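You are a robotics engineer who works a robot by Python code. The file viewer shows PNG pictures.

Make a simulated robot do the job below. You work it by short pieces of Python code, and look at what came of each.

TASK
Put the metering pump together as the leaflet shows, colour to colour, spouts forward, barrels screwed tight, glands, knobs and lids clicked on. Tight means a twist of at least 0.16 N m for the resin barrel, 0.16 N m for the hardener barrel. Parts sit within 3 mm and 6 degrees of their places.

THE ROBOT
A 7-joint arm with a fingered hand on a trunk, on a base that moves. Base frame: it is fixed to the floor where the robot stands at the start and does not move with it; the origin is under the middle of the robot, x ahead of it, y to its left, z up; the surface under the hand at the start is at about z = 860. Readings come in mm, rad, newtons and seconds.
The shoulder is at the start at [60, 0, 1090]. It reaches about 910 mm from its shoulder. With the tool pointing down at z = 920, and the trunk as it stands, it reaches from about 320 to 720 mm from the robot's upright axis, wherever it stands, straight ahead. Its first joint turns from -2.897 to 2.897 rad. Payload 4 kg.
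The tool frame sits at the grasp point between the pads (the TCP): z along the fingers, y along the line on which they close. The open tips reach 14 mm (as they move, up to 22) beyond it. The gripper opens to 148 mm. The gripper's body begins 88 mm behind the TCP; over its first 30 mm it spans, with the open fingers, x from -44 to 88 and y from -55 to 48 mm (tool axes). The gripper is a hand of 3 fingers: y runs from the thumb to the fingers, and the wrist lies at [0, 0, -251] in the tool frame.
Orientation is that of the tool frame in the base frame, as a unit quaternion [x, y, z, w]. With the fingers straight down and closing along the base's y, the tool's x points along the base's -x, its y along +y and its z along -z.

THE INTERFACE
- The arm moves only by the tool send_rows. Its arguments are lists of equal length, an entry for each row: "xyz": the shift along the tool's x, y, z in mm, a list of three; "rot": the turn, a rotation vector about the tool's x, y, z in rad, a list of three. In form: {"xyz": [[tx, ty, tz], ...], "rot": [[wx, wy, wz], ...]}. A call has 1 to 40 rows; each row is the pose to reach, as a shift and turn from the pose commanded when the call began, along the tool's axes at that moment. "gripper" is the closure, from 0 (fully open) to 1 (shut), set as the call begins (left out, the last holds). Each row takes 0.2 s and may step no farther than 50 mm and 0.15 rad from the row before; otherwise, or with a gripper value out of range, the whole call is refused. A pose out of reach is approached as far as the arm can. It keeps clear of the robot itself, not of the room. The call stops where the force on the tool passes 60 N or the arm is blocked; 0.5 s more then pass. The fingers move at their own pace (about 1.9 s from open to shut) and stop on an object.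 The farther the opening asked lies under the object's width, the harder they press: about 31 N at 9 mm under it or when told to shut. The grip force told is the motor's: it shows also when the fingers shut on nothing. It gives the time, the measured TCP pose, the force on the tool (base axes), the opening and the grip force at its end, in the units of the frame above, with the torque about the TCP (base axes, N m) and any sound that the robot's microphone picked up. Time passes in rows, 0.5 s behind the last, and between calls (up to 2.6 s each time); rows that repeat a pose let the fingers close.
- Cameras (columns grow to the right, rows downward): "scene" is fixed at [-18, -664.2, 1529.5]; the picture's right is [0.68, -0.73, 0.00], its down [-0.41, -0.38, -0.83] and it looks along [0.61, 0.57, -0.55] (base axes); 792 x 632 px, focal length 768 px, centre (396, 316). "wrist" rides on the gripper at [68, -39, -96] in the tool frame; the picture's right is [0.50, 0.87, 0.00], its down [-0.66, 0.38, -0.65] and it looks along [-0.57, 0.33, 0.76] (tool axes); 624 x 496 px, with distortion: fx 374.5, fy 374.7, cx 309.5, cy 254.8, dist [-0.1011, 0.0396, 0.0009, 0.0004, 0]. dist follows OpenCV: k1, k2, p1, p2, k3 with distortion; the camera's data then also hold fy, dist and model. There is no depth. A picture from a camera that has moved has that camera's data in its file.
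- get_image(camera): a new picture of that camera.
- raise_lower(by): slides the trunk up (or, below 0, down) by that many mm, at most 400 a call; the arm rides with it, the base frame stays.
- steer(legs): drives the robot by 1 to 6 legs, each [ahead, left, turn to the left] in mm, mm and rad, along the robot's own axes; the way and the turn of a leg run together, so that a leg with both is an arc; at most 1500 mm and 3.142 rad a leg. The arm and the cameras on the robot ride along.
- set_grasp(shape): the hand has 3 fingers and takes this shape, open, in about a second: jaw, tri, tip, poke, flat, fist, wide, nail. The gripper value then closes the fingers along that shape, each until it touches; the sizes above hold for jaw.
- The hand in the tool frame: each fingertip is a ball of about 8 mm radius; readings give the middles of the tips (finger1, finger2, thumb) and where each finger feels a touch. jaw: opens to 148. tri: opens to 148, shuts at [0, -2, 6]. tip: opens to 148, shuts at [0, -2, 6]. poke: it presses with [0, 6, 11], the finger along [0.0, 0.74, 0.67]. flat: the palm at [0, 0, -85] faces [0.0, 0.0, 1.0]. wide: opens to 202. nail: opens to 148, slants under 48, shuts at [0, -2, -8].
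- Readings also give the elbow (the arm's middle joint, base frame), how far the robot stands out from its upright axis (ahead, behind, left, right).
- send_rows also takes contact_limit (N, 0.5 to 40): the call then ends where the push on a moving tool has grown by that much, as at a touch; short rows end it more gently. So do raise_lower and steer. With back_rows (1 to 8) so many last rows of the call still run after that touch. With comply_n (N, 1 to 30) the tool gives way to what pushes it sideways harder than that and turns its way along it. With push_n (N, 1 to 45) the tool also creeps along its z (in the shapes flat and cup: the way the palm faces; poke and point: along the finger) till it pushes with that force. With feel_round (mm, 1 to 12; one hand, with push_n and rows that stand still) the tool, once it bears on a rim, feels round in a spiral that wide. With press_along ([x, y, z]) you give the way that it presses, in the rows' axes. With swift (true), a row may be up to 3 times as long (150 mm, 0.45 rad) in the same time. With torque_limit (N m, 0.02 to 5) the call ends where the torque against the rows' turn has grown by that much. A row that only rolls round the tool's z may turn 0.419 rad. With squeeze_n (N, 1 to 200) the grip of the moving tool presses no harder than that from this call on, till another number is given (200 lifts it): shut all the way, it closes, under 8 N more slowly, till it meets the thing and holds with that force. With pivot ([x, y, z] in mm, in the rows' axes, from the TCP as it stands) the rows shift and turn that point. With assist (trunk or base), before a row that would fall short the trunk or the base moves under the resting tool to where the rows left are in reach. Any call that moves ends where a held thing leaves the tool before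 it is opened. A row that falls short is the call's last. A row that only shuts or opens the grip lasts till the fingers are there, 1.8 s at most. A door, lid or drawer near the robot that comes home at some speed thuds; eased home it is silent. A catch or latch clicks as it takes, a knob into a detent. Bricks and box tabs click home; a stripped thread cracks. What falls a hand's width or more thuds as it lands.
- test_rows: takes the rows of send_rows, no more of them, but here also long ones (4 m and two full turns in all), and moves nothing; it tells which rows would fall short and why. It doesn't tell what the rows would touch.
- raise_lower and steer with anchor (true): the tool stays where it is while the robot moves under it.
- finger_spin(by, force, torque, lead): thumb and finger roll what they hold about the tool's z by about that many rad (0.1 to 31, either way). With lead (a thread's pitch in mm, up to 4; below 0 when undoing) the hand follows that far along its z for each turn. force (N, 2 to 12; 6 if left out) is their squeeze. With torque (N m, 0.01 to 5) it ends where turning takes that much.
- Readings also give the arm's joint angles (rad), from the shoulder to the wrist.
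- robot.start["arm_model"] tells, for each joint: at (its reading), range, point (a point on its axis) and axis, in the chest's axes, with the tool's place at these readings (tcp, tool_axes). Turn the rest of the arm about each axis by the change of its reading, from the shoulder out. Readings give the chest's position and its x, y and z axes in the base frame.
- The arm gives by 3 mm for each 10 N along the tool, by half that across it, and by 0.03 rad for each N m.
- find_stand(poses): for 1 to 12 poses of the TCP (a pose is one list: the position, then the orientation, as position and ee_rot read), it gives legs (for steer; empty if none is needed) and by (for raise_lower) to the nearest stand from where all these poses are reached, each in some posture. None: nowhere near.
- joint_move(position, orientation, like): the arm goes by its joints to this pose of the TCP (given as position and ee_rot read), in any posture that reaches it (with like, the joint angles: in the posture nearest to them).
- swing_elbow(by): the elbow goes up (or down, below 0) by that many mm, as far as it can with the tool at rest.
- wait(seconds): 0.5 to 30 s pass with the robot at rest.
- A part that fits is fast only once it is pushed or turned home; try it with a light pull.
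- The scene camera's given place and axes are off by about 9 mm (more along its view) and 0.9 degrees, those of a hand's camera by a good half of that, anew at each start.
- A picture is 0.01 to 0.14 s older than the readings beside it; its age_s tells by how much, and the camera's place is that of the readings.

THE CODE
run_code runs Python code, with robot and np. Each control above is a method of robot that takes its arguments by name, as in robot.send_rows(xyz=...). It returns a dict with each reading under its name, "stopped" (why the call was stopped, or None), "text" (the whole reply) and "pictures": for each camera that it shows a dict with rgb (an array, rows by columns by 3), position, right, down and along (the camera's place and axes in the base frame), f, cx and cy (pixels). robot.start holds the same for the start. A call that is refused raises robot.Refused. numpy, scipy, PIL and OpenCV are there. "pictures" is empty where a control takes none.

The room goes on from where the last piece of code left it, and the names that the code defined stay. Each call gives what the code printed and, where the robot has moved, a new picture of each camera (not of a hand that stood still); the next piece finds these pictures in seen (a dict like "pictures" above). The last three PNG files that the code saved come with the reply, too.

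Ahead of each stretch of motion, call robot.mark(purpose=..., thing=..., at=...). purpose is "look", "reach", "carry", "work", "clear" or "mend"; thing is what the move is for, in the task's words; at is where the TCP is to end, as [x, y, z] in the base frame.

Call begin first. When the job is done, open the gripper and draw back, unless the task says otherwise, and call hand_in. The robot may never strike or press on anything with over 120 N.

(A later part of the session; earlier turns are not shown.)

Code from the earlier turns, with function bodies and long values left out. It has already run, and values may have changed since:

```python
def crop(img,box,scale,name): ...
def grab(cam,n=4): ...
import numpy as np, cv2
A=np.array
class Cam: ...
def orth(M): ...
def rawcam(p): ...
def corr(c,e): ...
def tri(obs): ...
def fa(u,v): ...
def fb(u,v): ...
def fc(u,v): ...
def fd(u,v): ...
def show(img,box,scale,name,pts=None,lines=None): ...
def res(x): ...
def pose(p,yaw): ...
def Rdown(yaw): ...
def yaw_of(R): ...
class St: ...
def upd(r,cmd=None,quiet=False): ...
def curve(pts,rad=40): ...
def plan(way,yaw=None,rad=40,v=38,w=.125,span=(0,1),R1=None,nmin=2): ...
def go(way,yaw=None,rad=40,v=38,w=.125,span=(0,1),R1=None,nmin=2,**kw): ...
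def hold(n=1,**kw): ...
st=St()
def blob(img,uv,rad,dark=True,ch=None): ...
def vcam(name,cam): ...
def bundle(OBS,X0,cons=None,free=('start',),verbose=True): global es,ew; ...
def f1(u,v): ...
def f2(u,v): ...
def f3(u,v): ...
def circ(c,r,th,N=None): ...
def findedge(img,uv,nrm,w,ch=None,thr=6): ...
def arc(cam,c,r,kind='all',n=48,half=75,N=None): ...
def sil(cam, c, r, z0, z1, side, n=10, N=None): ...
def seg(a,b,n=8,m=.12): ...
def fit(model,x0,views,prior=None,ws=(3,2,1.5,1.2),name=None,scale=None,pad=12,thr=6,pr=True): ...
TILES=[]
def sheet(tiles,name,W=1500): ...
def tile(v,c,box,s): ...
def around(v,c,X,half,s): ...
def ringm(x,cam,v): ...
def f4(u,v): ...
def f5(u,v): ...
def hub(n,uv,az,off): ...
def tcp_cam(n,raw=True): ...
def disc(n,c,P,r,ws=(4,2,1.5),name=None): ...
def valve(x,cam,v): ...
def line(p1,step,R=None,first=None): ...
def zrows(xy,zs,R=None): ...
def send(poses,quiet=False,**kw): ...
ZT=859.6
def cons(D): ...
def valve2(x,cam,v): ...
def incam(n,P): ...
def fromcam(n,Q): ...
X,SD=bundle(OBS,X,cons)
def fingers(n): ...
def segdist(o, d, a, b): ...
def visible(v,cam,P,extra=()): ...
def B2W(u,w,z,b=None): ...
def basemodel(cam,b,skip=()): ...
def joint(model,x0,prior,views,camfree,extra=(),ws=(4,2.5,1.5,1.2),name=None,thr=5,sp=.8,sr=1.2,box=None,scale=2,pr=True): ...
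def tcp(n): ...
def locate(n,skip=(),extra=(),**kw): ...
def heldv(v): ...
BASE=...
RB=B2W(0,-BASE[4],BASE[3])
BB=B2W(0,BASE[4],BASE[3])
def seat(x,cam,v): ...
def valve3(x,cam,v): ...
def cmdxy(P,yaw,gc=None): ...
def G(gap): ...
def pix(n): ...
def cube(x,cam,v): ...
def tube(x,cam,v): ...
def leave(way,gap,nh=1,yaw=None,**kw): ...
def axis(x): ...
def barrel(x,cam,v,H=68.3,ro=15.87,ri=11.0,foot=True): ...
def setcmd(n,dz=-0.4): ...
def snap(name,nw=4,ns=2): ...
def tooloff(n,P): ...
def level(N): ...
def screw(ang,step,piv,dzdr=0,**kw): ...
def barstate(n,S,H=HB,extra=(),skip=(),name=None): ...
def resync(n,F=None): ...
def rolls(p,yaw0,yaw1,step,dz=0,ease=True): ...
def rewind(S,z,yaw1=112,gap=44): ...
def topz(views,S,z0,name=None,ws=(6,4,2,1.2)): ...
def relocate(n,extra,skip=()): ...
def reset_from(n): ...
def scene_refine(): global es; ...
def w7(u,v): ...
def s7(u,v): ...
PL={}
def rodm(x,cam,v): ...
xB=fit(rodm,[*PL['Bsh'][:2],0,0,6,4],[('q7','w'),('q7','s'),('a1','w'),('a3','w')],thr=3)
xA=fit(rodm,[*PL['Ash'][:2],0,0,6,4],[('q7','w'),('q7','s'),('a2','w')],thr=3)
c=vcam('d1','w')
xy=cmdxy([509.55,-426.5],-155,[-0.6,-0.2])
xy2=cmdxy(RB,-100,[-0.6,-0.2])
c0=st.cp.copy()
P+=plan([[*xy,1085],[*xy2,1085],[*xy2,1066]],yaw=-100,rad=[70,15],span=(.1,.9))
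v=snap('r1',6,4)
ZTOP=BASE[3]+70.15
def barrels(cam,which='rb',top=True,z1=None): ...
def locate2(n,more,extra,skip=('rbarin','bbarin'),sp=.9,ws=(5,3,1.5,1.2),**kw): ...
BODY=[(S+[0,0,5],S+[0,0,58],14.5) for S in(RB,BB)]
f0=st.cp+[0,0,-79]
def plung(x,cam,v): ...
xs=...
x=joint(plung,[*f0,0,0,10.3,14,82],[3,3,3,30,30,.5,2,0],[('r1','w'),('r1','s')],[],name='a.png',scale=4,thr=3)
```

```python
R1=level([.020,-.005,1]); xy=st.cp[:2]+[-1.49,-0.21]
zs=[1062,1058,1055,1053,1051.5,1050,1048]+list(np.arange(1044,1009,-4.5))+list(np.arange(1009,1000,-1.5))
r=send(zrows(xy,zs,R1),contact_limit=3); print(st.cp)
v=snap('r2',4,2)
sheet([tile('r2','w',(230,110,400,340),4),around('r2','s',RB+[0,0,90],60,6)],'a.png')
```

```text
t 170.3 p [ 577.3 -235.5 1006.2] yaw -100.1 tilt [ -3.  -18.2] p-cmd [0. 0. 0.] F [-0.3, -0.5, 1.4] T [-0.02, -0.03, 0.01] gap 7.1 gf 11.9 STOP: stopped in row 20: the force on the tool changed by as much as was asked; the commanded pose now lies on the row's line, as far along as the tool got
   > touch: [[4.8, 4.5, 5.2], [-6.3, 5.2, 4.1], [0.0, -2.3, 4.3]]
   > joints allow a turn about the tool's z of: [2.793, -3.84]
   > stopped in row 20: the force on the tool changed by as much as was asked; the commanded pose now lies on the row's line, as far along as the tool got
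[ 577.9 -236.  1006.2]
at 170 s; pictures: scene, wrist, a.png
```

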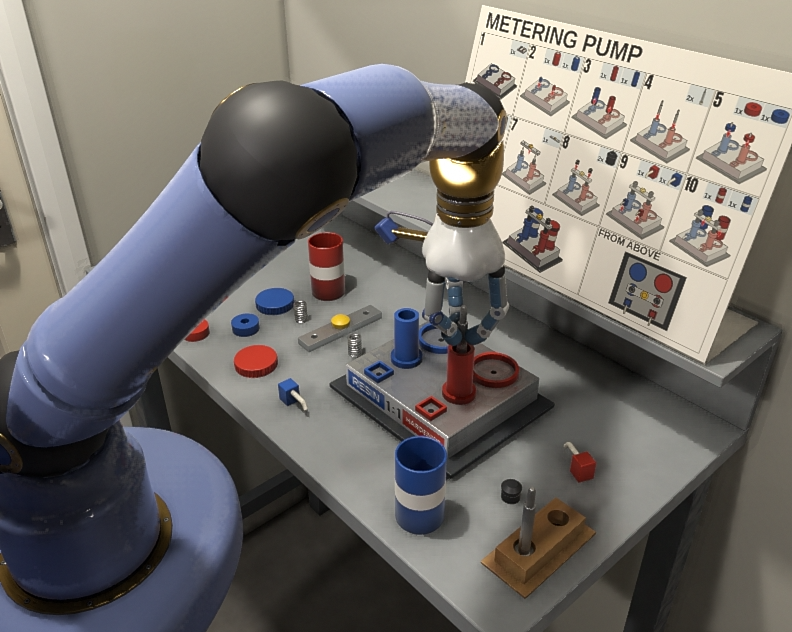

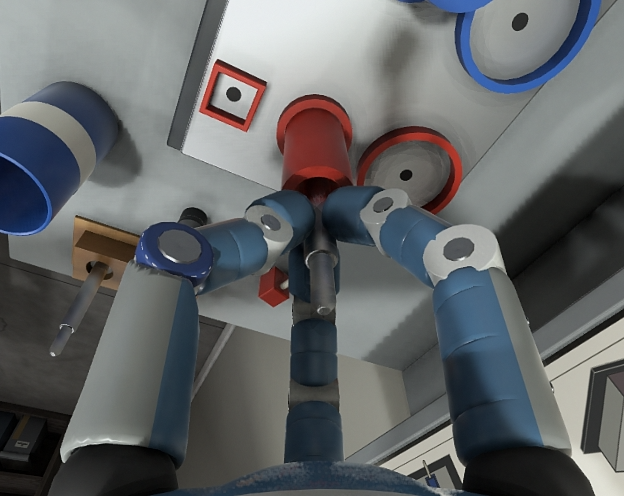

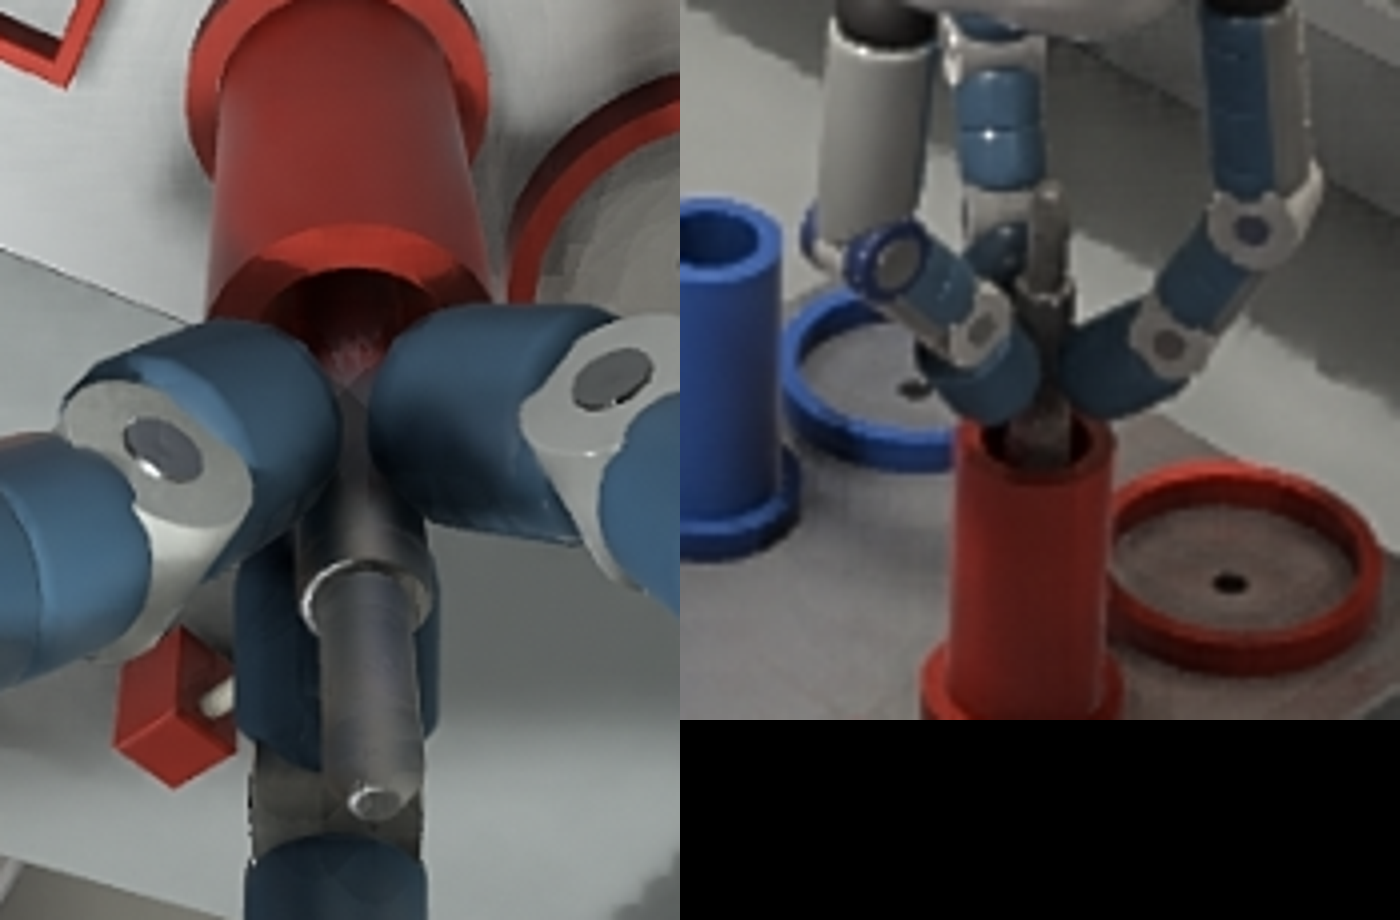

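```python
ROD=lambda S:[(S+[0,0,60],S+[0,0,128],7.5)]
locate2('r2',lambda c:barrels(c,top=False),BODY+ROD(RB)); p,R=tcp('r2'); print('foot',p[2]-74.7)
resync('r2',[0,0,1.])
robot.mark(purpose='clear',thing='plunger',at=[*RB[:2],1060])
send([(st.cp,st.cR)],gripper=G(34),quiet=True)
xy=cmdxy(xA,-100,[-0.8,0.6])
robot.mark(purpose='reach',thing='second plunger',at=[*xy,941])
go([[*st.cp[:2],1085],[*xy,1050],[*xy,984]],yaw=-100,rad=[32,50])
v=snap('d2',5,4)
x=fit(rodm,xA,[('d2','w')],prior=[2,2,1,1,.05,.05],thr=3); print(x-xA)
c=vcam('d2','w'); t=show(v['w']['rgb'],(230,90,400,300),3,'b.png',c.proj([PL['Atip'],PL['Ash'],PL['Ahole'],PL['Bhole'],X['knob2']]))
c=vcam('d2','s'); u=c.proj(RB+[0,0,100])[0]; t2=show(v['s']['rgb'],(int(u[0])-30,int(u[1])-40,int(u[0])+30,int(u[1])+40),8,'b.png',c.proj([RB+[0,0,23+102.3],RB+[0,0,23+79.3]]))
sheet([t,t2],'b.png')
```

```text
joint [] sd [] med 0.11 in 0.95 n 458
   r2 [-0.22 -1.85  0.62 -0.58 -0.5  -0.96] tcp [ 577.4  -235.71 1005.81] cmd [ 577.9 -236.  1006.2] read [ 577.3 -235.5 1006.2]
foot 931.1141571250355
resync by [-0.49  0.29 -0.29]
t 174.5 p [ 454.2 -419.7  984. ] yaw -100.1 tilt [ 2.8 -0.2] p-cmd [0.69 0.47 0.  ] F [-1.4, -0.1, -0.3] T [0.03, -0.03, 0.01] gap 33.3 gf 0.0  
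   > joints allow a turn about the tool's z of: [3.316, -3.316]
fit [ 453.86 -422.87    0.77    0.38    5.95    4.01] sd [0.3  0.75 0.88 0.98 0.05 0.04] med 0.10 in 0.89 n 36
[-0.1  -1.8  -0.27 -0.08 -0.01  0.  ]
at 175 s; pictures: scene, wrist, b.png
```

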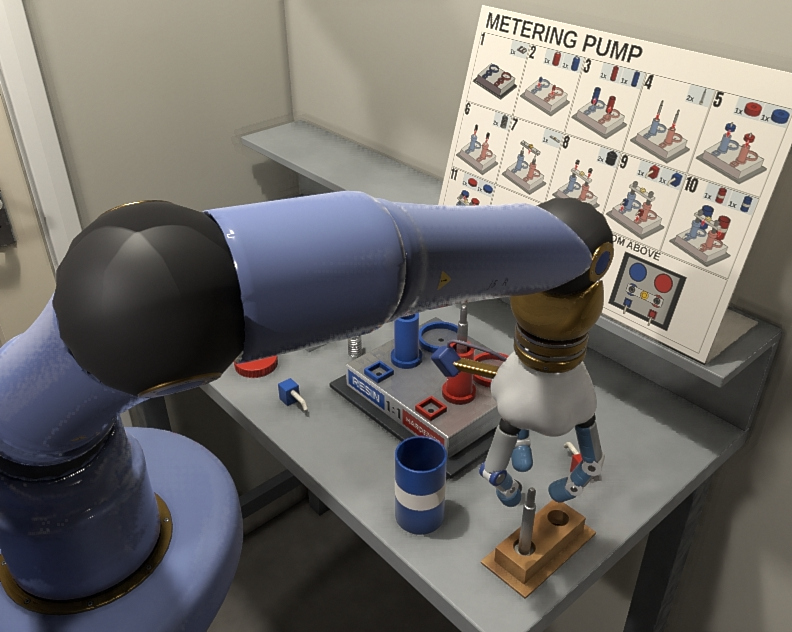

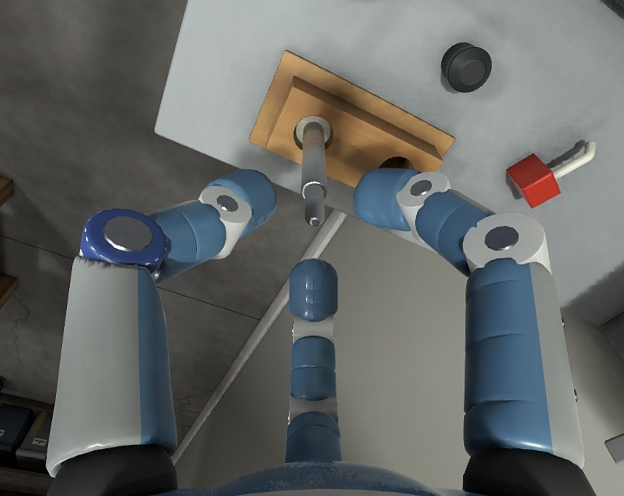

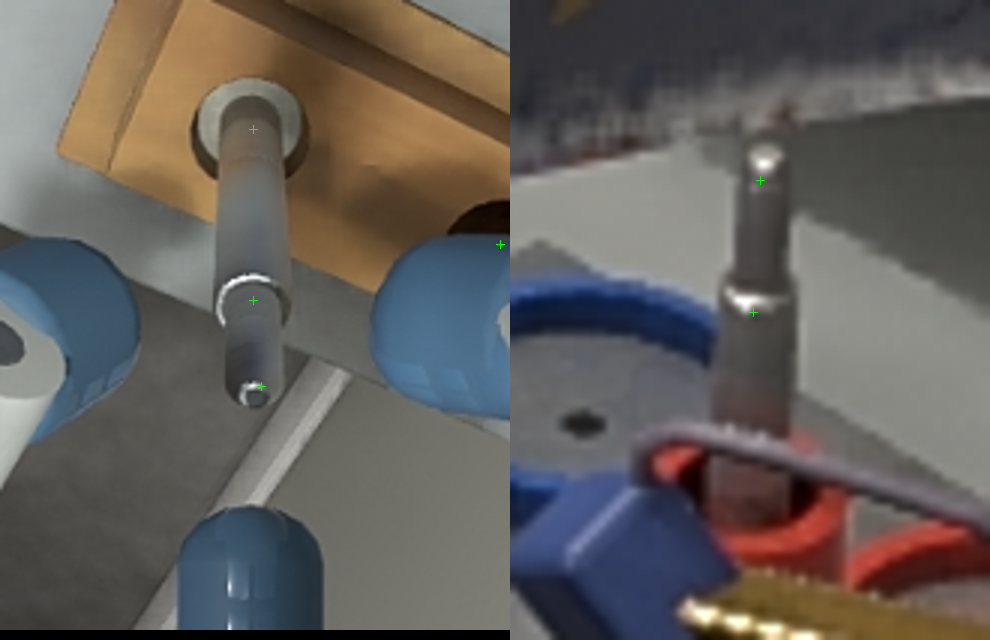

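```python
print('valve top',fit(lambda x,cam,v:[arc(cam,x[:3],3.49)],[*RB[:2],928.7],[('p6','w'),('p7','w'),('p9','w'),('p12','w'),('p5','w')],ws=(3,2,1.2),thr=3)-RB)
send(zrows(xy,[977,964,951,944,941]),quiet=True,gripper=G(26))
send(zrows(xy,[941]),gripper=1.0,squeeze_n=12)
print(st.r['fingertips'])
xy2=cmdxy(BB,-100,[-0.8,0.6])
robot.mark(purpose='carry',thing='second plunger',at=[*xy2,1006])
P=zrows(xy,[945,953,965,980])
c0=st.cp.copy(); st.cp=P[-1][0]; P+=plan([[*xy,1085],[478,-190,1088],[*xy2,1085],[*xy2,1064]],yaw=-100,rad=[60,60,15]); st.cp=c0
send(P); st.yaw=-100
v=snap('r3',6,4)
f0=st.cp+[0,0,-76]
locate2('r3',barrels,BODY+ROD(RB)+[(f0+[0,0,5],f0+[0,0,105],12)])
xs=fit(lambda x,cam,v:[arc(cam,[x[0],x[1],ZTOP],15.9,'near',half=100),sil(cam,[x[0],x[1],ZTOP],15.9,920,970,1),sil(cam,[x[0],x[1],ZTOP],15.9,920,970,-1),arc(cam,[x[0],x[1],ZTOP],11)],BB[:2],[('r3','s')]); print('scene bias',xs-BB[:2])
f0=tcp('r3')[0]+[0,0,-75]
x=joint(plung,[*f0,0,0,10.32,14,81],[3,3,3,30,30,0,0,0],[('r3','w'),('r3','s')],[],name='a.png',scale=4,thr=3,ws=(5,4,2.5,1.5,1.2))
print(x[:3]-[*BB[:2],ZTOP])
```

```text
fit [ 579.05 -236.02  929.81] sd [0.02 0.02 0.03] med 0.07 in 1.00 n 240
valve top [-0.03  0.33 24.14]
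t 177.5 p [ 454.6 -419.9  940.6] yaw -100.1 tilt [ 1.3 -1.5] p-cmd [ 1.09  0.27 -0.4 ] F [0.5, 0.7, 0.6] T [0.01, -0.01, 0.02] gap 10.5 gf 11.7  
   > mean force: [0.19, -0.14, 0.25]
   > touch: [[5.6, 1.8, 4.5], [-5.0, 1.9, 5.5], [1.4, -6.5, 5.2]]
   > joints allow a turn about the tool's z of: [3.316, -3.316]
[[10.2, 6.2, 4.5], [-7.1, 4.9, 5.2], [-0.1, -12.0, 5.2]]
t 181.6 p [ 590.5 -139.8 1065.4] yaw -100.1 tilt [1.5 1.3] p-cmd [1.81 0.34 1.4 ] F [0.0, -1.1, -0.3] T [0.0, 0.01, -0.01] gap 10.9 gf 11.6  
   > touch: [[5.6, 1.9, 5.8], [-4.3, 1.7, 5.0], [-0.4, -6.4, 5.2]]
   > joints allow a turn about the tool's z of: [2.618, -4.014]
joint [] sd [] med 0.11 in 0.95 n 553
   r3 [-0.39  0.72 -0.23 -0.41 -2.2  -1.94] tcp [ 589.19 -139.56 1063.79] cmd [ 588.69 -140.14 1064.  ] read [ 590.5 -139.8 1065.4]
fit [ 589.3  -140.95] sd [0.17 0.15] med 0.21 in 0.81 n 74
scene bias [0.15 0.08]
joint [ 587.54 -139.44  988.02    0.67   10.18] sd [0.04 0.05 0.09 0.73 1.46] med 0.20 in 0.81 n 261
[-1.6   1.59 12.2 ]
at 182 s; pictures: scene, wrist, a.png
```

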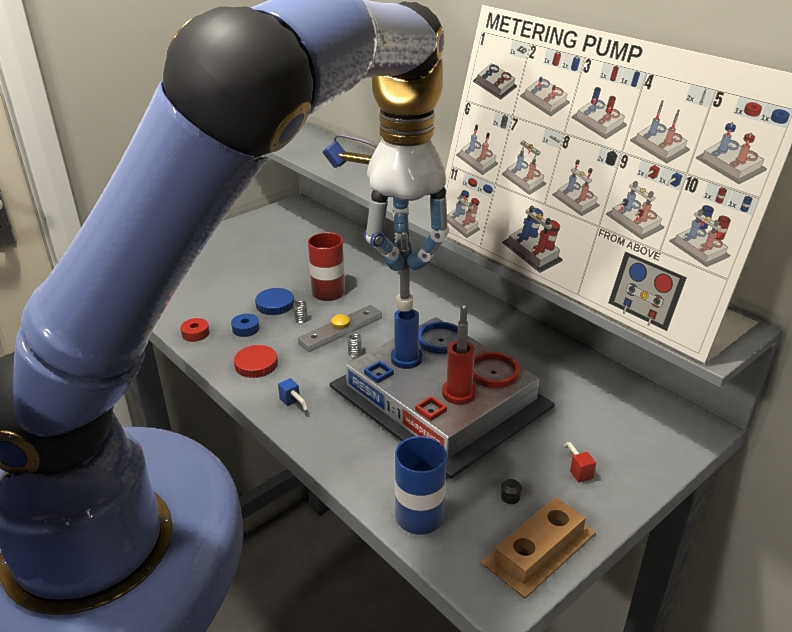

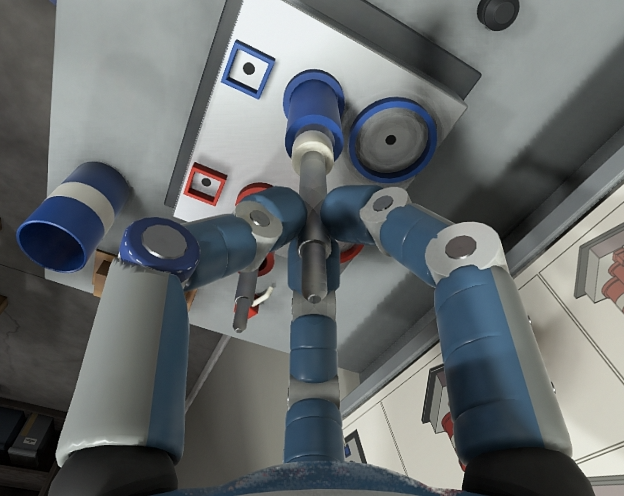

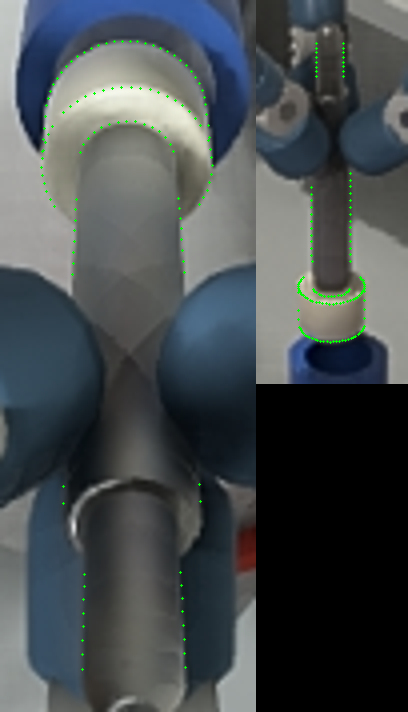

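```python
R1=level([.0007,.009,1]); xy=st.cp[:2]+[1.55,-2.3]
zs=[1061,1058,1055,1053,1051.5,1050,1048]+list(np.arange(1044,1012,-4.5))+list(np.arange(1010.5,1000,-1.5))
r=send(zrows(xy,zs,R1),contact_limit=3); print(st.cp)
v=snap('r4',4,2)
locate2('r4',lambda c:barrels(c,top=False),BODY+ROD(RB)+ROD(BB)); p,R=tcp('r4'); print('foot',p[2]-75.8)
# glands
def gland(x,cam,v):
    c=x[:3]; return [arc(cam,c,x[3]),arc(cam,c,x[4],n=30),arc(cam,[x[0],x[1],ZT],x[3],'near',half=70)]
xBg=fit(gland,[*X['Bgland'][:2],873.5,18.5,6.3],[('start','w'),('start','s'),('a1','w')],name='+',ws=(4,3,2,1.2))
xRg=fit(gland,[*X['Rgland'][:2],873.5,18.5,6.3],[('start','w'),('start','s'),('c1','w')],name='+',ws=(4,3,2,1.2))
sheet(TILES,'a.png')
```

```text
t 186.4 p [ 591.1 -142.  1007.8] yaw -100.0 tilt [16.9 -1.5] p-cmd [0. 0. 0.] F [0.1, 0.1, 2.0] T [-0.02, -0.01, -0.02] gap 11.1 gf 11.4 STOP: stopped in row 22: the force on the tool changed by as much as was asked; the commanded pose now lies on the row's line, as far along as the tool got
   > touch: [[5.6, 2.2, 5.1], [-4.5, 2.3, 5.8], [0.1, -6.7, 6.0]]
   > joints allow a turn about the tool's z of: [2.618, -4.014]
   > stopped in row 22: the force on the tool changed by as much as was asked; the commanded pose now lies on the row's line, as far along as the tool got
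[ 590.24 -142.44 1007.8 ]
joint [] sd [] med 0.11 in 0.91 n 379
   r4 [-0.79  0.73  0.86  0.24 -1.13  0.85] tcp [ 590.7  -142.35 1006.64] cmd [ 590.24 -142.44 1007.8 ] read [ 591.1 -142.  1007.8]
foot 930.8356239181119
fit [531.14 128.59 873.9   20.36   6.3 ] sd [0.09 0.13 0.13 0.06 0.08] med 0.15 in 0.97 n 306
fit [473.92 174.99 873.63  20.33   6.49] sd [0.09 0.14 0.1  0.07 0.08] med 0.14 in 0.94 n 268
at 186 s; pictures: scene, wrist, a.png
```

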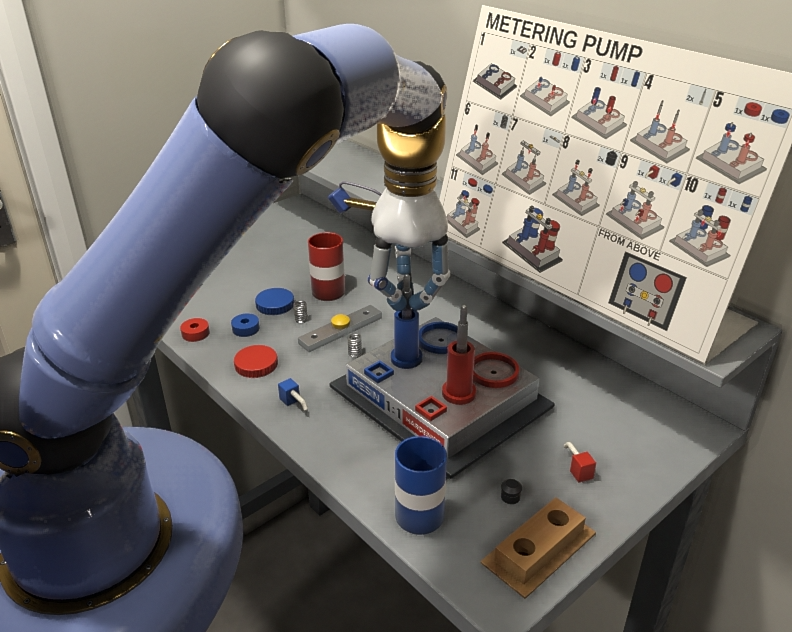

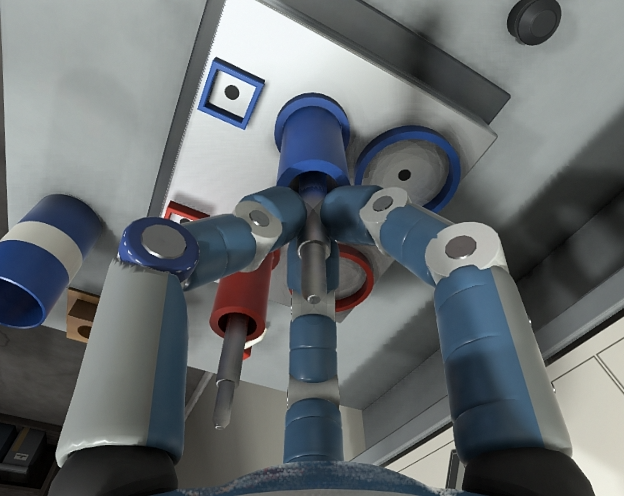

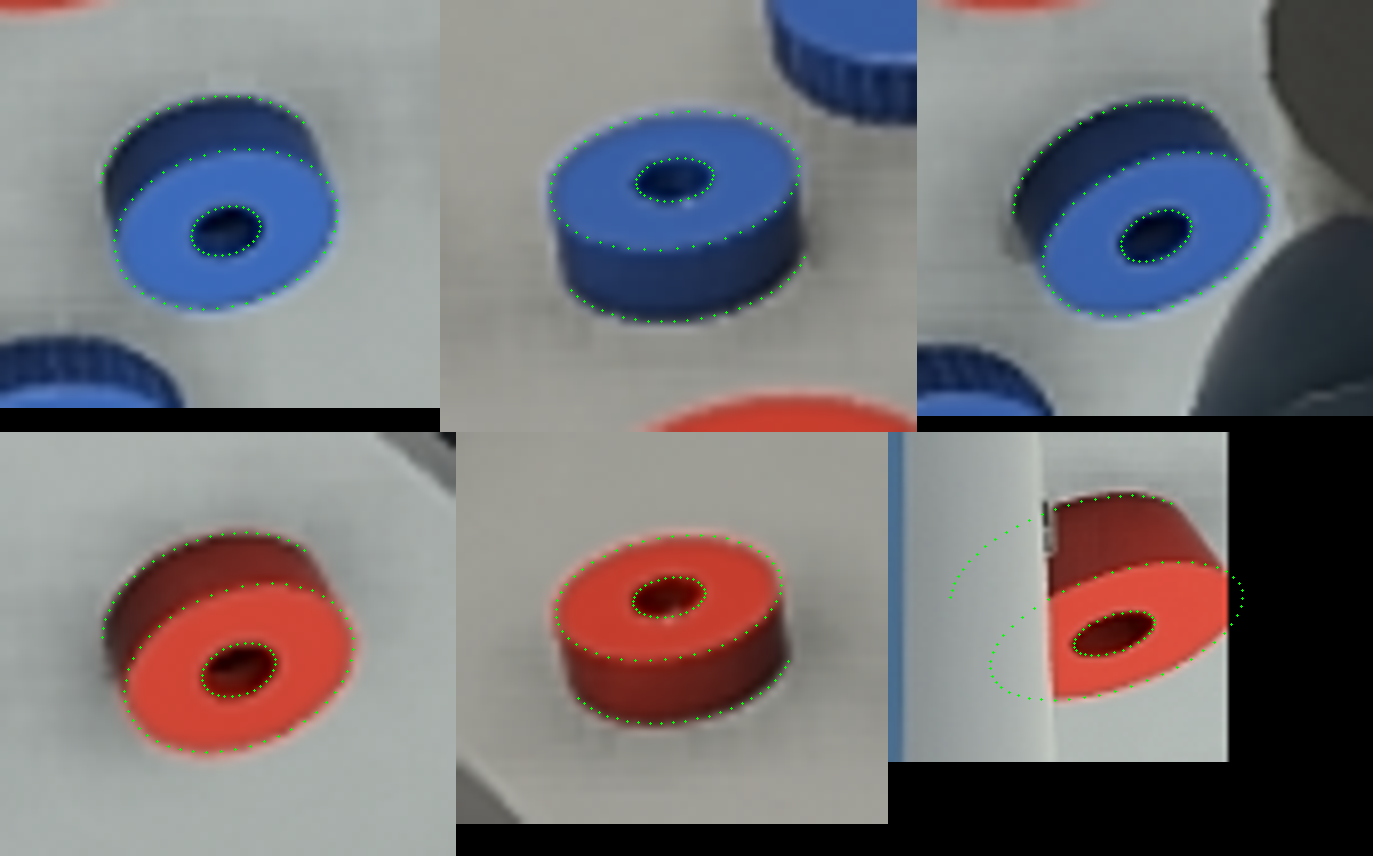

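```python
resync('r4',[0,0,1.5])
robot.mark(purpose='clear',thing='second plunger',at=[*BB[:2],1060])
send([(st.cp,st.cR)],gripper=G(34),quiet=True)
xy=cmdxy(xBg,-85,[-0.6,0])
robot.mark(purpose='reach',thing='blue gland',at=[*xy,876])
go([[*st.cp[:2],1088],[*xy,1020],[*xy,905]],yaw=-85,rad=[34,70],gripper=G(57))
v=snap('e1',5,4); print(st.r['joint angles'],st.r['elbow'])
x=fit(gland,xBg,[('e1','w')],prior=[3,3,1,.3,.3],name='+',ws=(6,4,2,1.2)); print(x-xBg)
c=vcam('e1','s'); u=c.proj((RB+BB)/2+[0,0,100])[0]; TILES.append(show(v['s']['rgb'],(int(u[0])-55,int(u[1])-50,int(u[0])+55,int(u[1])+50),6,'b.png',c.proj([S+[0,0,h] for S in(RB,BB) for h in(129.5,106)])))
sheet(TILES,'b.png')
```

```text
resync by [ 0.46  0.09 -1.21]
t 191.2 p [532.4 129.8 906.1] yaw -85.2 tilt [5.4 5.9] p-cmd [1.31 0.62 1.1 ] F [-0.3, 0.0, 0.2] T [-0.01, 0.04, 0.02] gap 56.5 gf 0.1  
   > joints allow a turn about the tool's z of: [1.745, -4.363]
[-2.862, -0.976, -1.89, 1.836, -1.023, 1.157, 1.257] [434.1, -162.1, 1266.4]
fit [531.12 131.23 874.21  19.89   6.53] sd [0.06 0.06 0.15 0.05 0.03] med 0.09 in 0.94 n 77
[-0.02  2.65  0.3  -0.47  0.22]
at 191 s; pictures: scene, wrist, b.png
```

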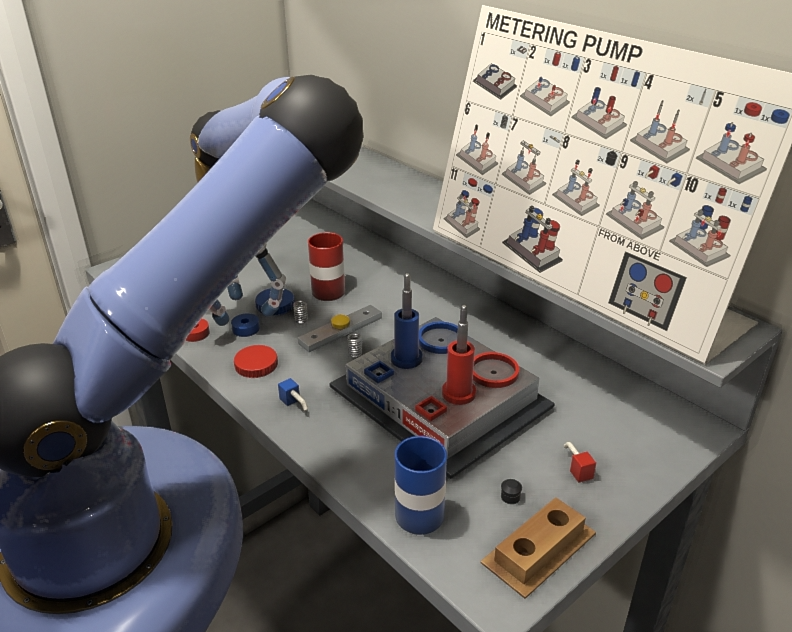

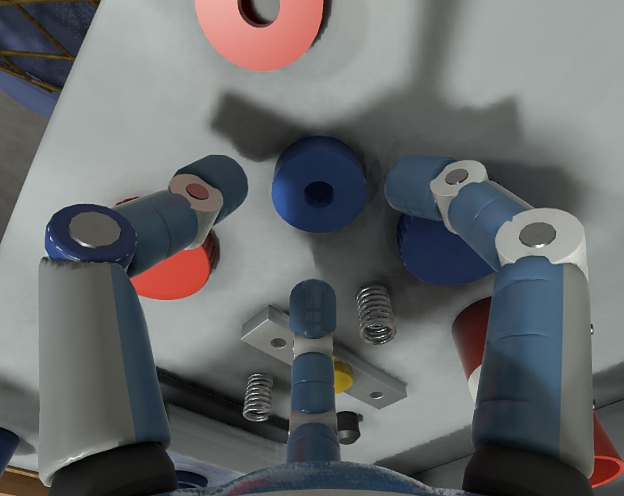

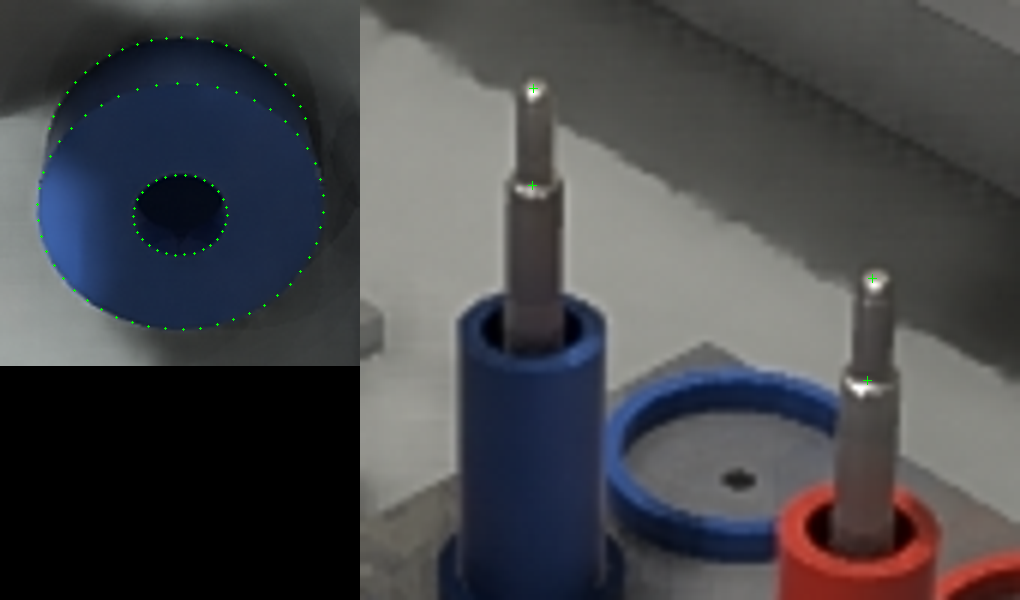

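```python
xy=cmdxy(x,-85,[-0.6,0])
send(zrows(xy,[899,889,881,877.5,876.5]),quiet=True,contact_limit=4); print(st.r['stopped'],st.cp)
send([(st.cp,st.cR)],gripper=1.0,squeeze_n=28)
print(st.r['fingertips'])
v=snap('g6',5,1)
def gl2(x,cam,v,H=14.8):
    c,N=axis(x); return [arc(cam,c,19.9,N=N,n=90),arc(cam,c,6.53,N=N,n=40),arc(cam,c-N*H,19.9,'near',N=N,n=72,half=70),sil(cam,c,19.9,c[2]-H+2,c[2]-2,1,4,N),sil(cam,c,19.9,c[2]-H+2,c[2]-2,-1,4,N)]
xg=joint(gl2,[x[0],x[1],874.5,0,0],[3,3,1,20,20],[('g6','w')],[],name='+',scale=4,thr=3)
c,N=axis(xg); HG=incam('g6',[c,c-14.8*N]); ob=tooloff('g6',fromcam('g6',HG)); print(ob)
xy2=cmdxy(BB,-100,ob[0])
robot.mark(purpose='carry',thing='blue gland',at=[*xy2,984])
go([[*xy,1000],[560,-20,1085],[*xy2,1082],[*xy2,1060]],yaw=-100,rad=[70,60,14])
v=snap('s1',6,4)
sheet(TILES+[tile('s1','w',(230,90,400,300),4),around('s1','s',BB+[0,0,120],50,6)],'a.png'); TILES.clear()
```

```text
None [531.07 131.83 876.5 ]
t 194.2 p [531.6 132.2 878.7] yaw -85.2 tilt [5.4 5.9] p-cmd [0.53 0.37 2.2 ] F [0.0, -0.3, -0.4] T [0.01, 0.03, 0.0] gap 32.1 gf 19.6  
   > mean force: [-0.18, 0.27, -0.01]
   > touch: [[17.2, 10.5, 6.9], [-19.1, 11.9, 6.3], [0.2, -17.3, 5.5]]
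   > joints allow a turn about the tool's z of: [1.571, -4.363]
[[21.5, 13.0, 5.6], [-23.9, 13.5, 5.7], [0.3, -21.9, 6.1]]
joint [531.95 131.72 873.39  -2.34   0.53] sd [0.06 0.07 0.12 3.18 2.91] med 0.09 in 0.93 n 108
[[-0.2   0.88  2.71]
 [-0.28  0.96 17.5 ]]
t 197.8 p [ 588.1 -141.3 1062.2] yaw -100.0 tilt [3.3 5.4] p-cmd [-0.21 -0.62  2.2 ] F [-0.5, 0.1, -0.4] T [-0.03, 0.01, 0.0] gap 33.1 gf 19.8  
   > touch: [[18.1, 10.4, 5.0], [-19.4, 11.9, 4.9], [-0.5, -15.8, 6.3]]
   > joints allow a turn about the tool's z of: [2.618, -4.014]
at 198 s; pictures: scene, wrist, a.png
```

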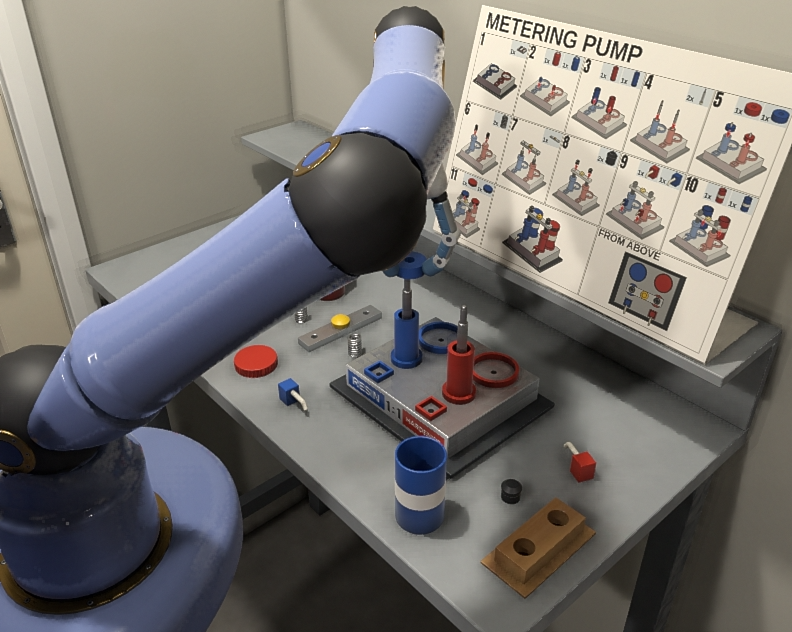

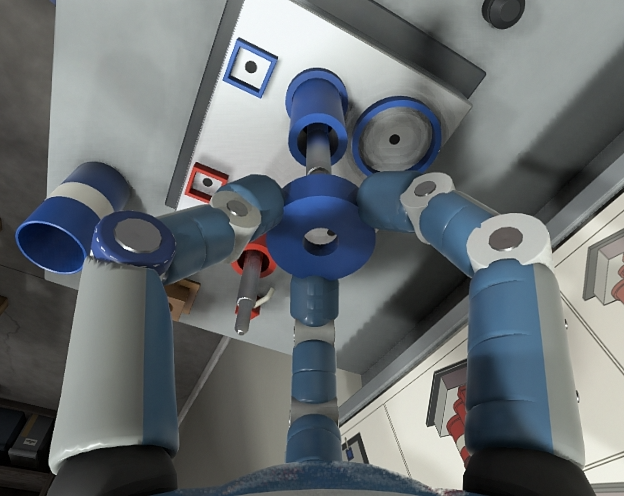

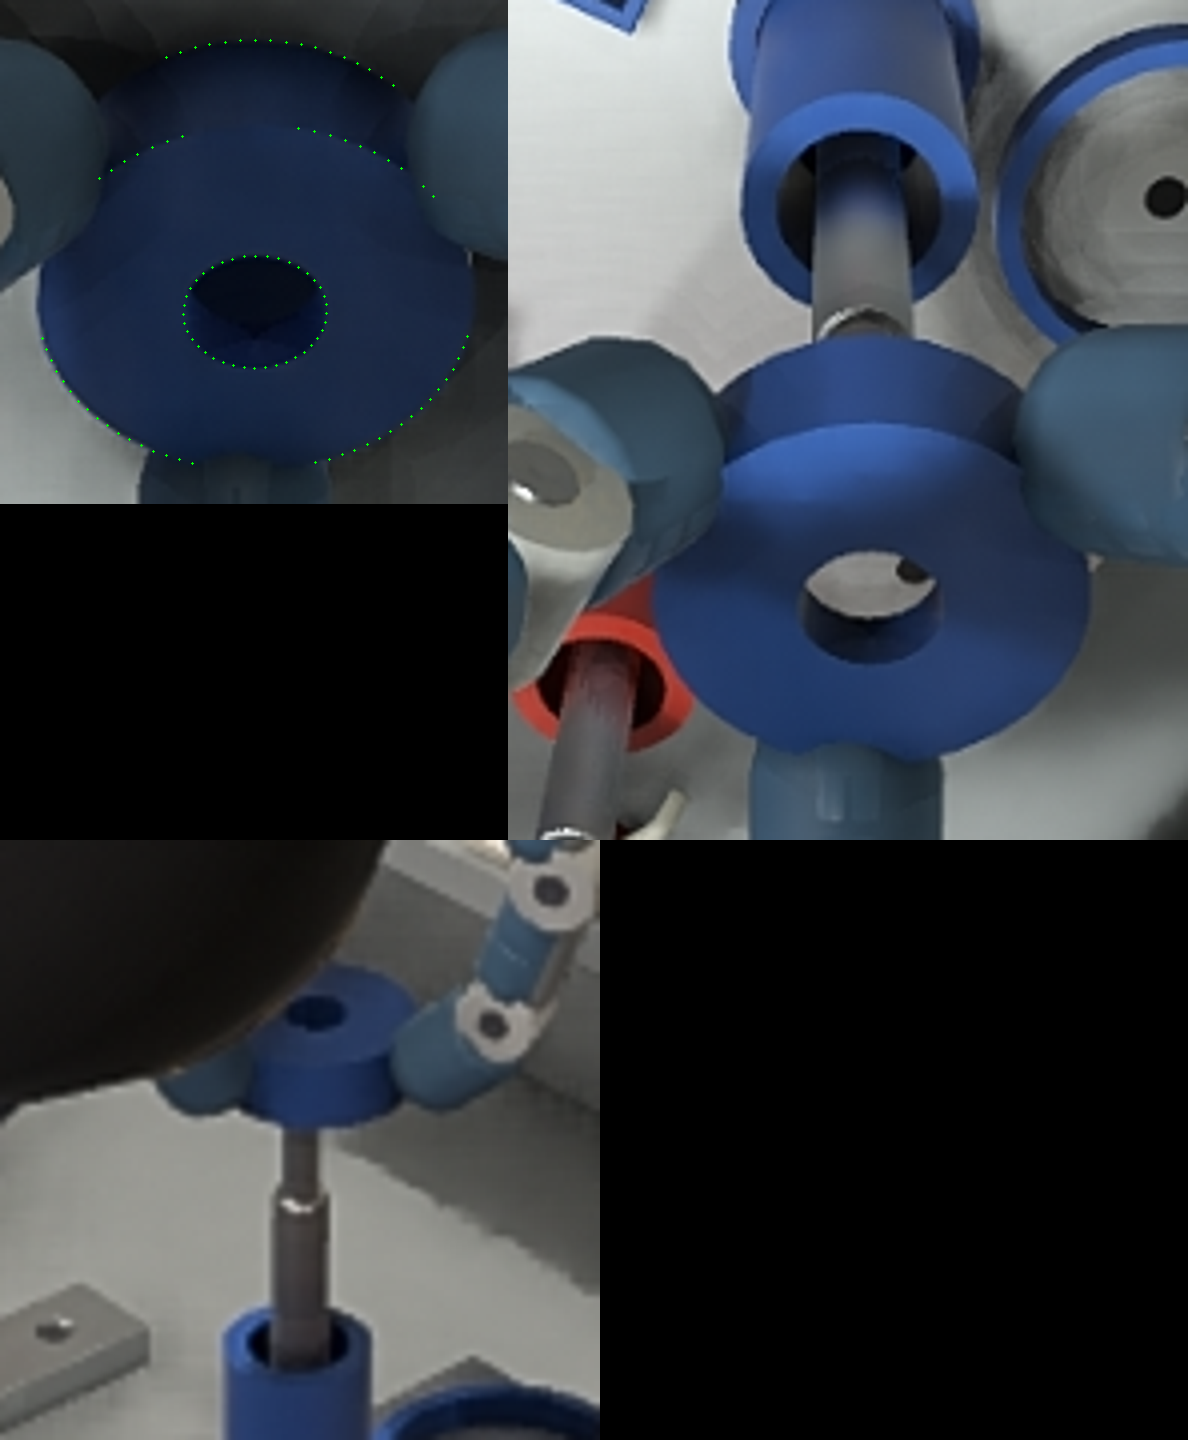

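```python
def rod2(x,cam,v,z1=1009,pin=True):
    c,N=axis([x[0],x[1],1011,x[2],x[3]])
    L=[sil(cam,c,6,982,z1,s,14,N) for s in(1,-1)]
    if pin: L+=[sil(cam,c,4,1019,1030,s,6,N) for s in(1,-1)]
    return L
def gland_check(n,S,H,more=(),views='ws'):
    P=fromcam(n,H); GL=[(P[0]+[0,0,-4],P[1]+[0,0,4],21)]
    locate2(n,barrels,BODY+ROD(RB)+ROD(BB)+GL+list(more))
    P=fromcam(n,H); N=(P[0]-P[1])/14.8
    xg=joint(gl2,[*P[0],N[0]*1e3,N[1]*1e3],[3,3,1.5,20,20],[(n,c) for c in views],[],name='+',scale=4,thr=3)
    xr=joint(rod2,[S[0],S[1],0,0],[1.5,1.5,12,12],[(n,c) for c in views],[],GL,name='+',scale=4,thr=3,ws=(3,2,1.5,1.2))
    c,N=axis(xg); print('gland top',c-[S[0],S[1],0],'rod at shoulder',xr[:2]-S[:2]); sheet(TILES,'a.png'); return xg,xr
xg,xr=gland_check('s1',BB,HG)
```

```text
joint [] sd [] med 0.10 in 0.95 n 496
   s1 [-0.57  0.87  1.21 -0.09 -1.04 -0.54] tcp [ 588.2  -142.04 1060.68] cmd [ 588.31 -140.68 1060.  ] read [ 588.1 -141.3 1062.2]
joint [ 590.37 -144.17 1056.48  -33.31   20.3 ] sd [0.04 0.05 0.06 3.59 3.09] med 0.21 in 0.81 n 190
joint [ 589.25 -141.39   -2.12   -3.41] sd [0.11 0.14 5.77 7.41] med 0.05 in 1.00 n 51
gland top [   1.23   -3.14 1056.48] rod at shoulder [ 0.11 -0.36]
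at 198 s; pictures: a.png
```

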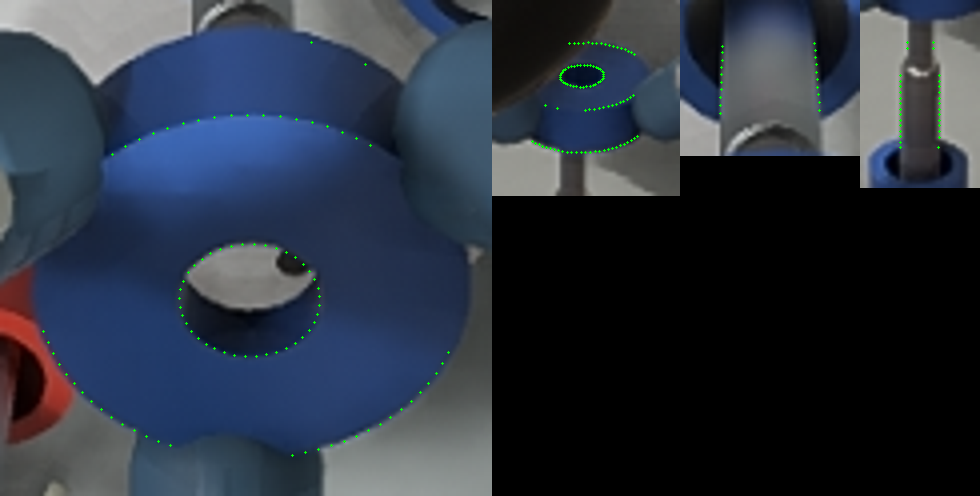

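```python
def gl3(x,cam,v): return gl2(x[:5],cam,v,x[5])
for n,vs_,x0 in(('s1','ws',[*xg,14]),('s1','w',[*xg,14]),('g6','w',[531.95,131.7,873.4,0,0,14.8])):
    x=joint(gl3,x0,[3,3,2,60,60,2],[(n,c) for c in vs_],[],name='+',scale=4,thr=3,ws=(6,4,2.5,1.5,1.2))
    print(n,vcam(n,'w').proj(x[:3]),tooloff(n,x[:3]))
    if vs_=='ws': xg=x
sheet(TILES,'a.png')
```

```text
joint [ 590.28 -143.81 1056.9   -20.73   18.25   15.86] sd [0.04 0.04 0.06 3.52 2.83 0.09] med 0.24 in 0.76 n 212
s1 [[320.56 242.43]] [-1.38  2.38  3.77]
joint [ 589.7  -142.31 1058.93  -11.62  -10.78   14.68] sd [0.07 0.15 0.21 3.41 4.03 0.16] med 0.10 in 0.92 n 117
s1 [[320.67 242.5 ]] [-0.01  1.53  1.75]
joint [531.95 131.72 873.39  -2.37   0.46  14.78] sd [0.12 0.15 0.24 3.89 4.37 0.18] med 0.09 in 0.93 n 108
g6 [[318.82 240.48]] [-0.2   0.88  2.71]
at 198 s; pictures: a.png
```

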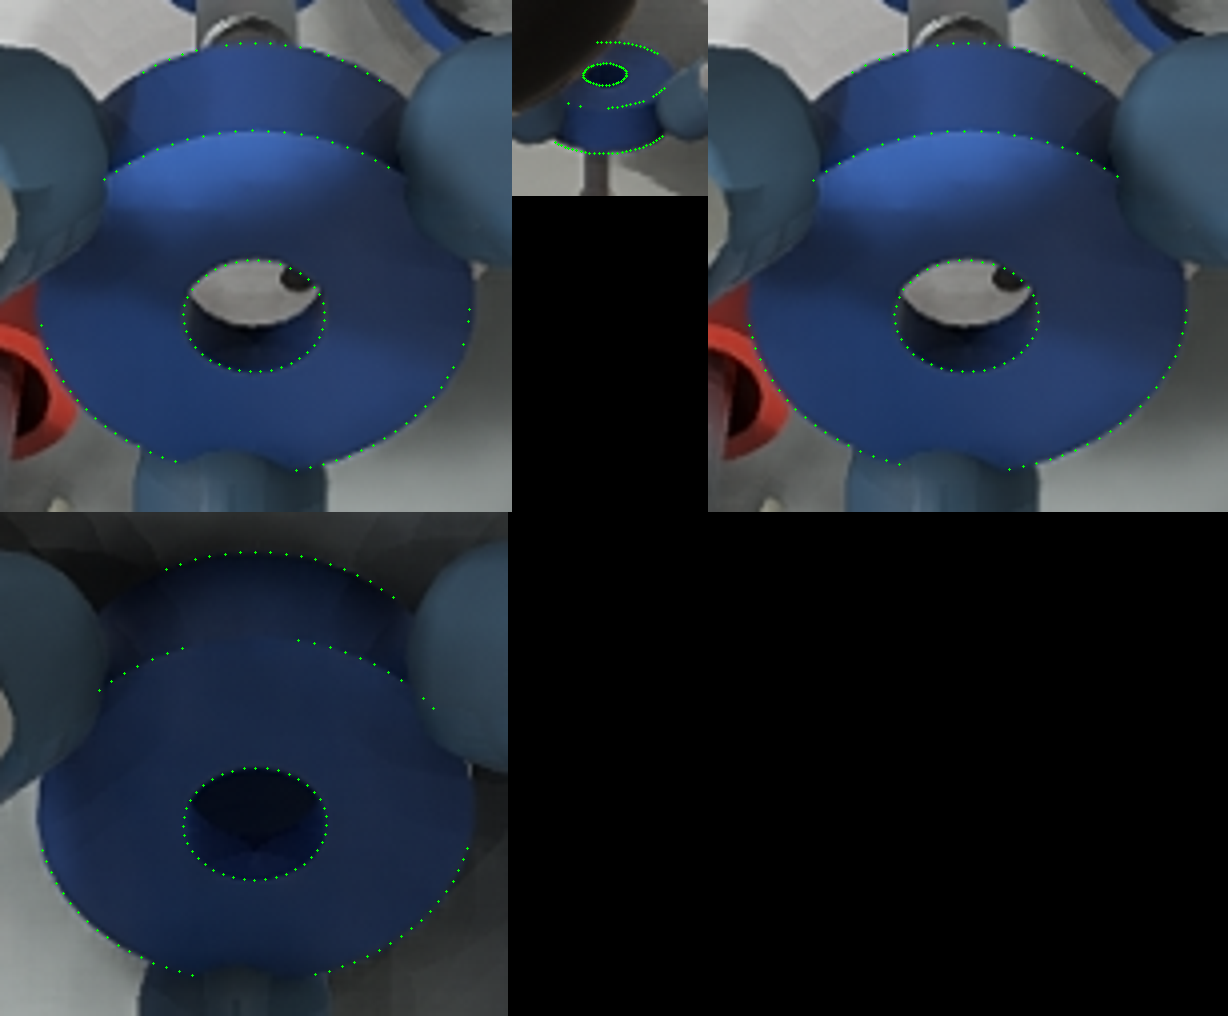

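```python
def gl2(x,cam,v,H=15.0,ro=20.3,ri=6.65):
    c,N=axis(x); return [arc(cam,c,ro,N=N,n=90),arc(cam,c,ri,N=N,n=40),arc(cam,c-N*H,ro,'near',N=N,n=72,half=70),sil(cam,c,ro,c[2]-H+2,c[2]-2,1,4,N),sil(cam,c,ro,c[2]-H+2,c[2]-2,-1,4,N)]
x=joint(lambda x,c,v:gl2(x[:5],c,v,*x[5:]),[*xg[:3],-10,-5,15,20.3,6.65],[3,3,2,60,60,2,1,1],[('s1','w'),('s1','s')],[],thr=3,ws=(4,2.5,1.5,1.2))
xg=joint(gl2,x[:5],[3,3,2,60,60],[('s1','w'),('s1','s')],[],thr=3)
print(xg[:2]-BB[:2])
```

```text
joint [ 590.42 -144.03 1056.62   -9.56  -14.17   14.85   20.37    6.71] sd [0.03 0.04 0.06 3.03 3.23 0.1  0.04 0.03] med 0.11 in 0.90 n 215
joint [ 590.41 -143.99 1056.66  -11.94   -9.24] sd [0.03 0.04 0.05 2.81 2.37] med 0.13 in 0.90 n 215
[ 1.26 -2.96]
at 198 s; pictures: none, as the robot has not moved
```

```python
R1=level([-.011,-.011,1]); xy=st.cp[:2]+[-1.2,2.75]
zs=[1058,1054,1049,1044,1039,1034,1029,1025,1023,1021.5,1020,1018,1014,1009,1004,999,996.5,995]+list(np.arange(993.5,982,-1.5))
r=send(zrows(xy,zs,R1),contact_limit=3); print(st.cp)
v=snap('s2',4,2)
sheet([tile('s2','w',(230,110,400,340),4),around('s2','s',BB+[0,0,90],50,6)],'a.png')
```

```text
t 203.4 p [ 586.4 -137.7  987.2] yaw -100.1 tilt [-5.9 13.3] p-cmd [0. 0. 0.] F [0.7, -1.2, -0.3] T [0.0, -0.01, -0.01] gap 33.5 gf 23.5 STOP: stopped in row 25: the force on the tool changed by as much as was asked; the commanded pose now lies on the row's line, as far along as the tool got
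   > touch: [[17.0, 10.9, 5.3], [-19.3, 12.8, 5.5], [-0.2, -15.9, 4.5]]
   > joints allow a turn about the tool's z of: [2.618, -4.014]
   > heard: snap
   > stopped in row 25: the force on the tool changed by as much as was asked; the commanded pose now lies on the row's line, as far along as the tool got
[ 587.11 -137.93  987.2 ]
at 203 s; pictures: scene, wrist, a.png
```

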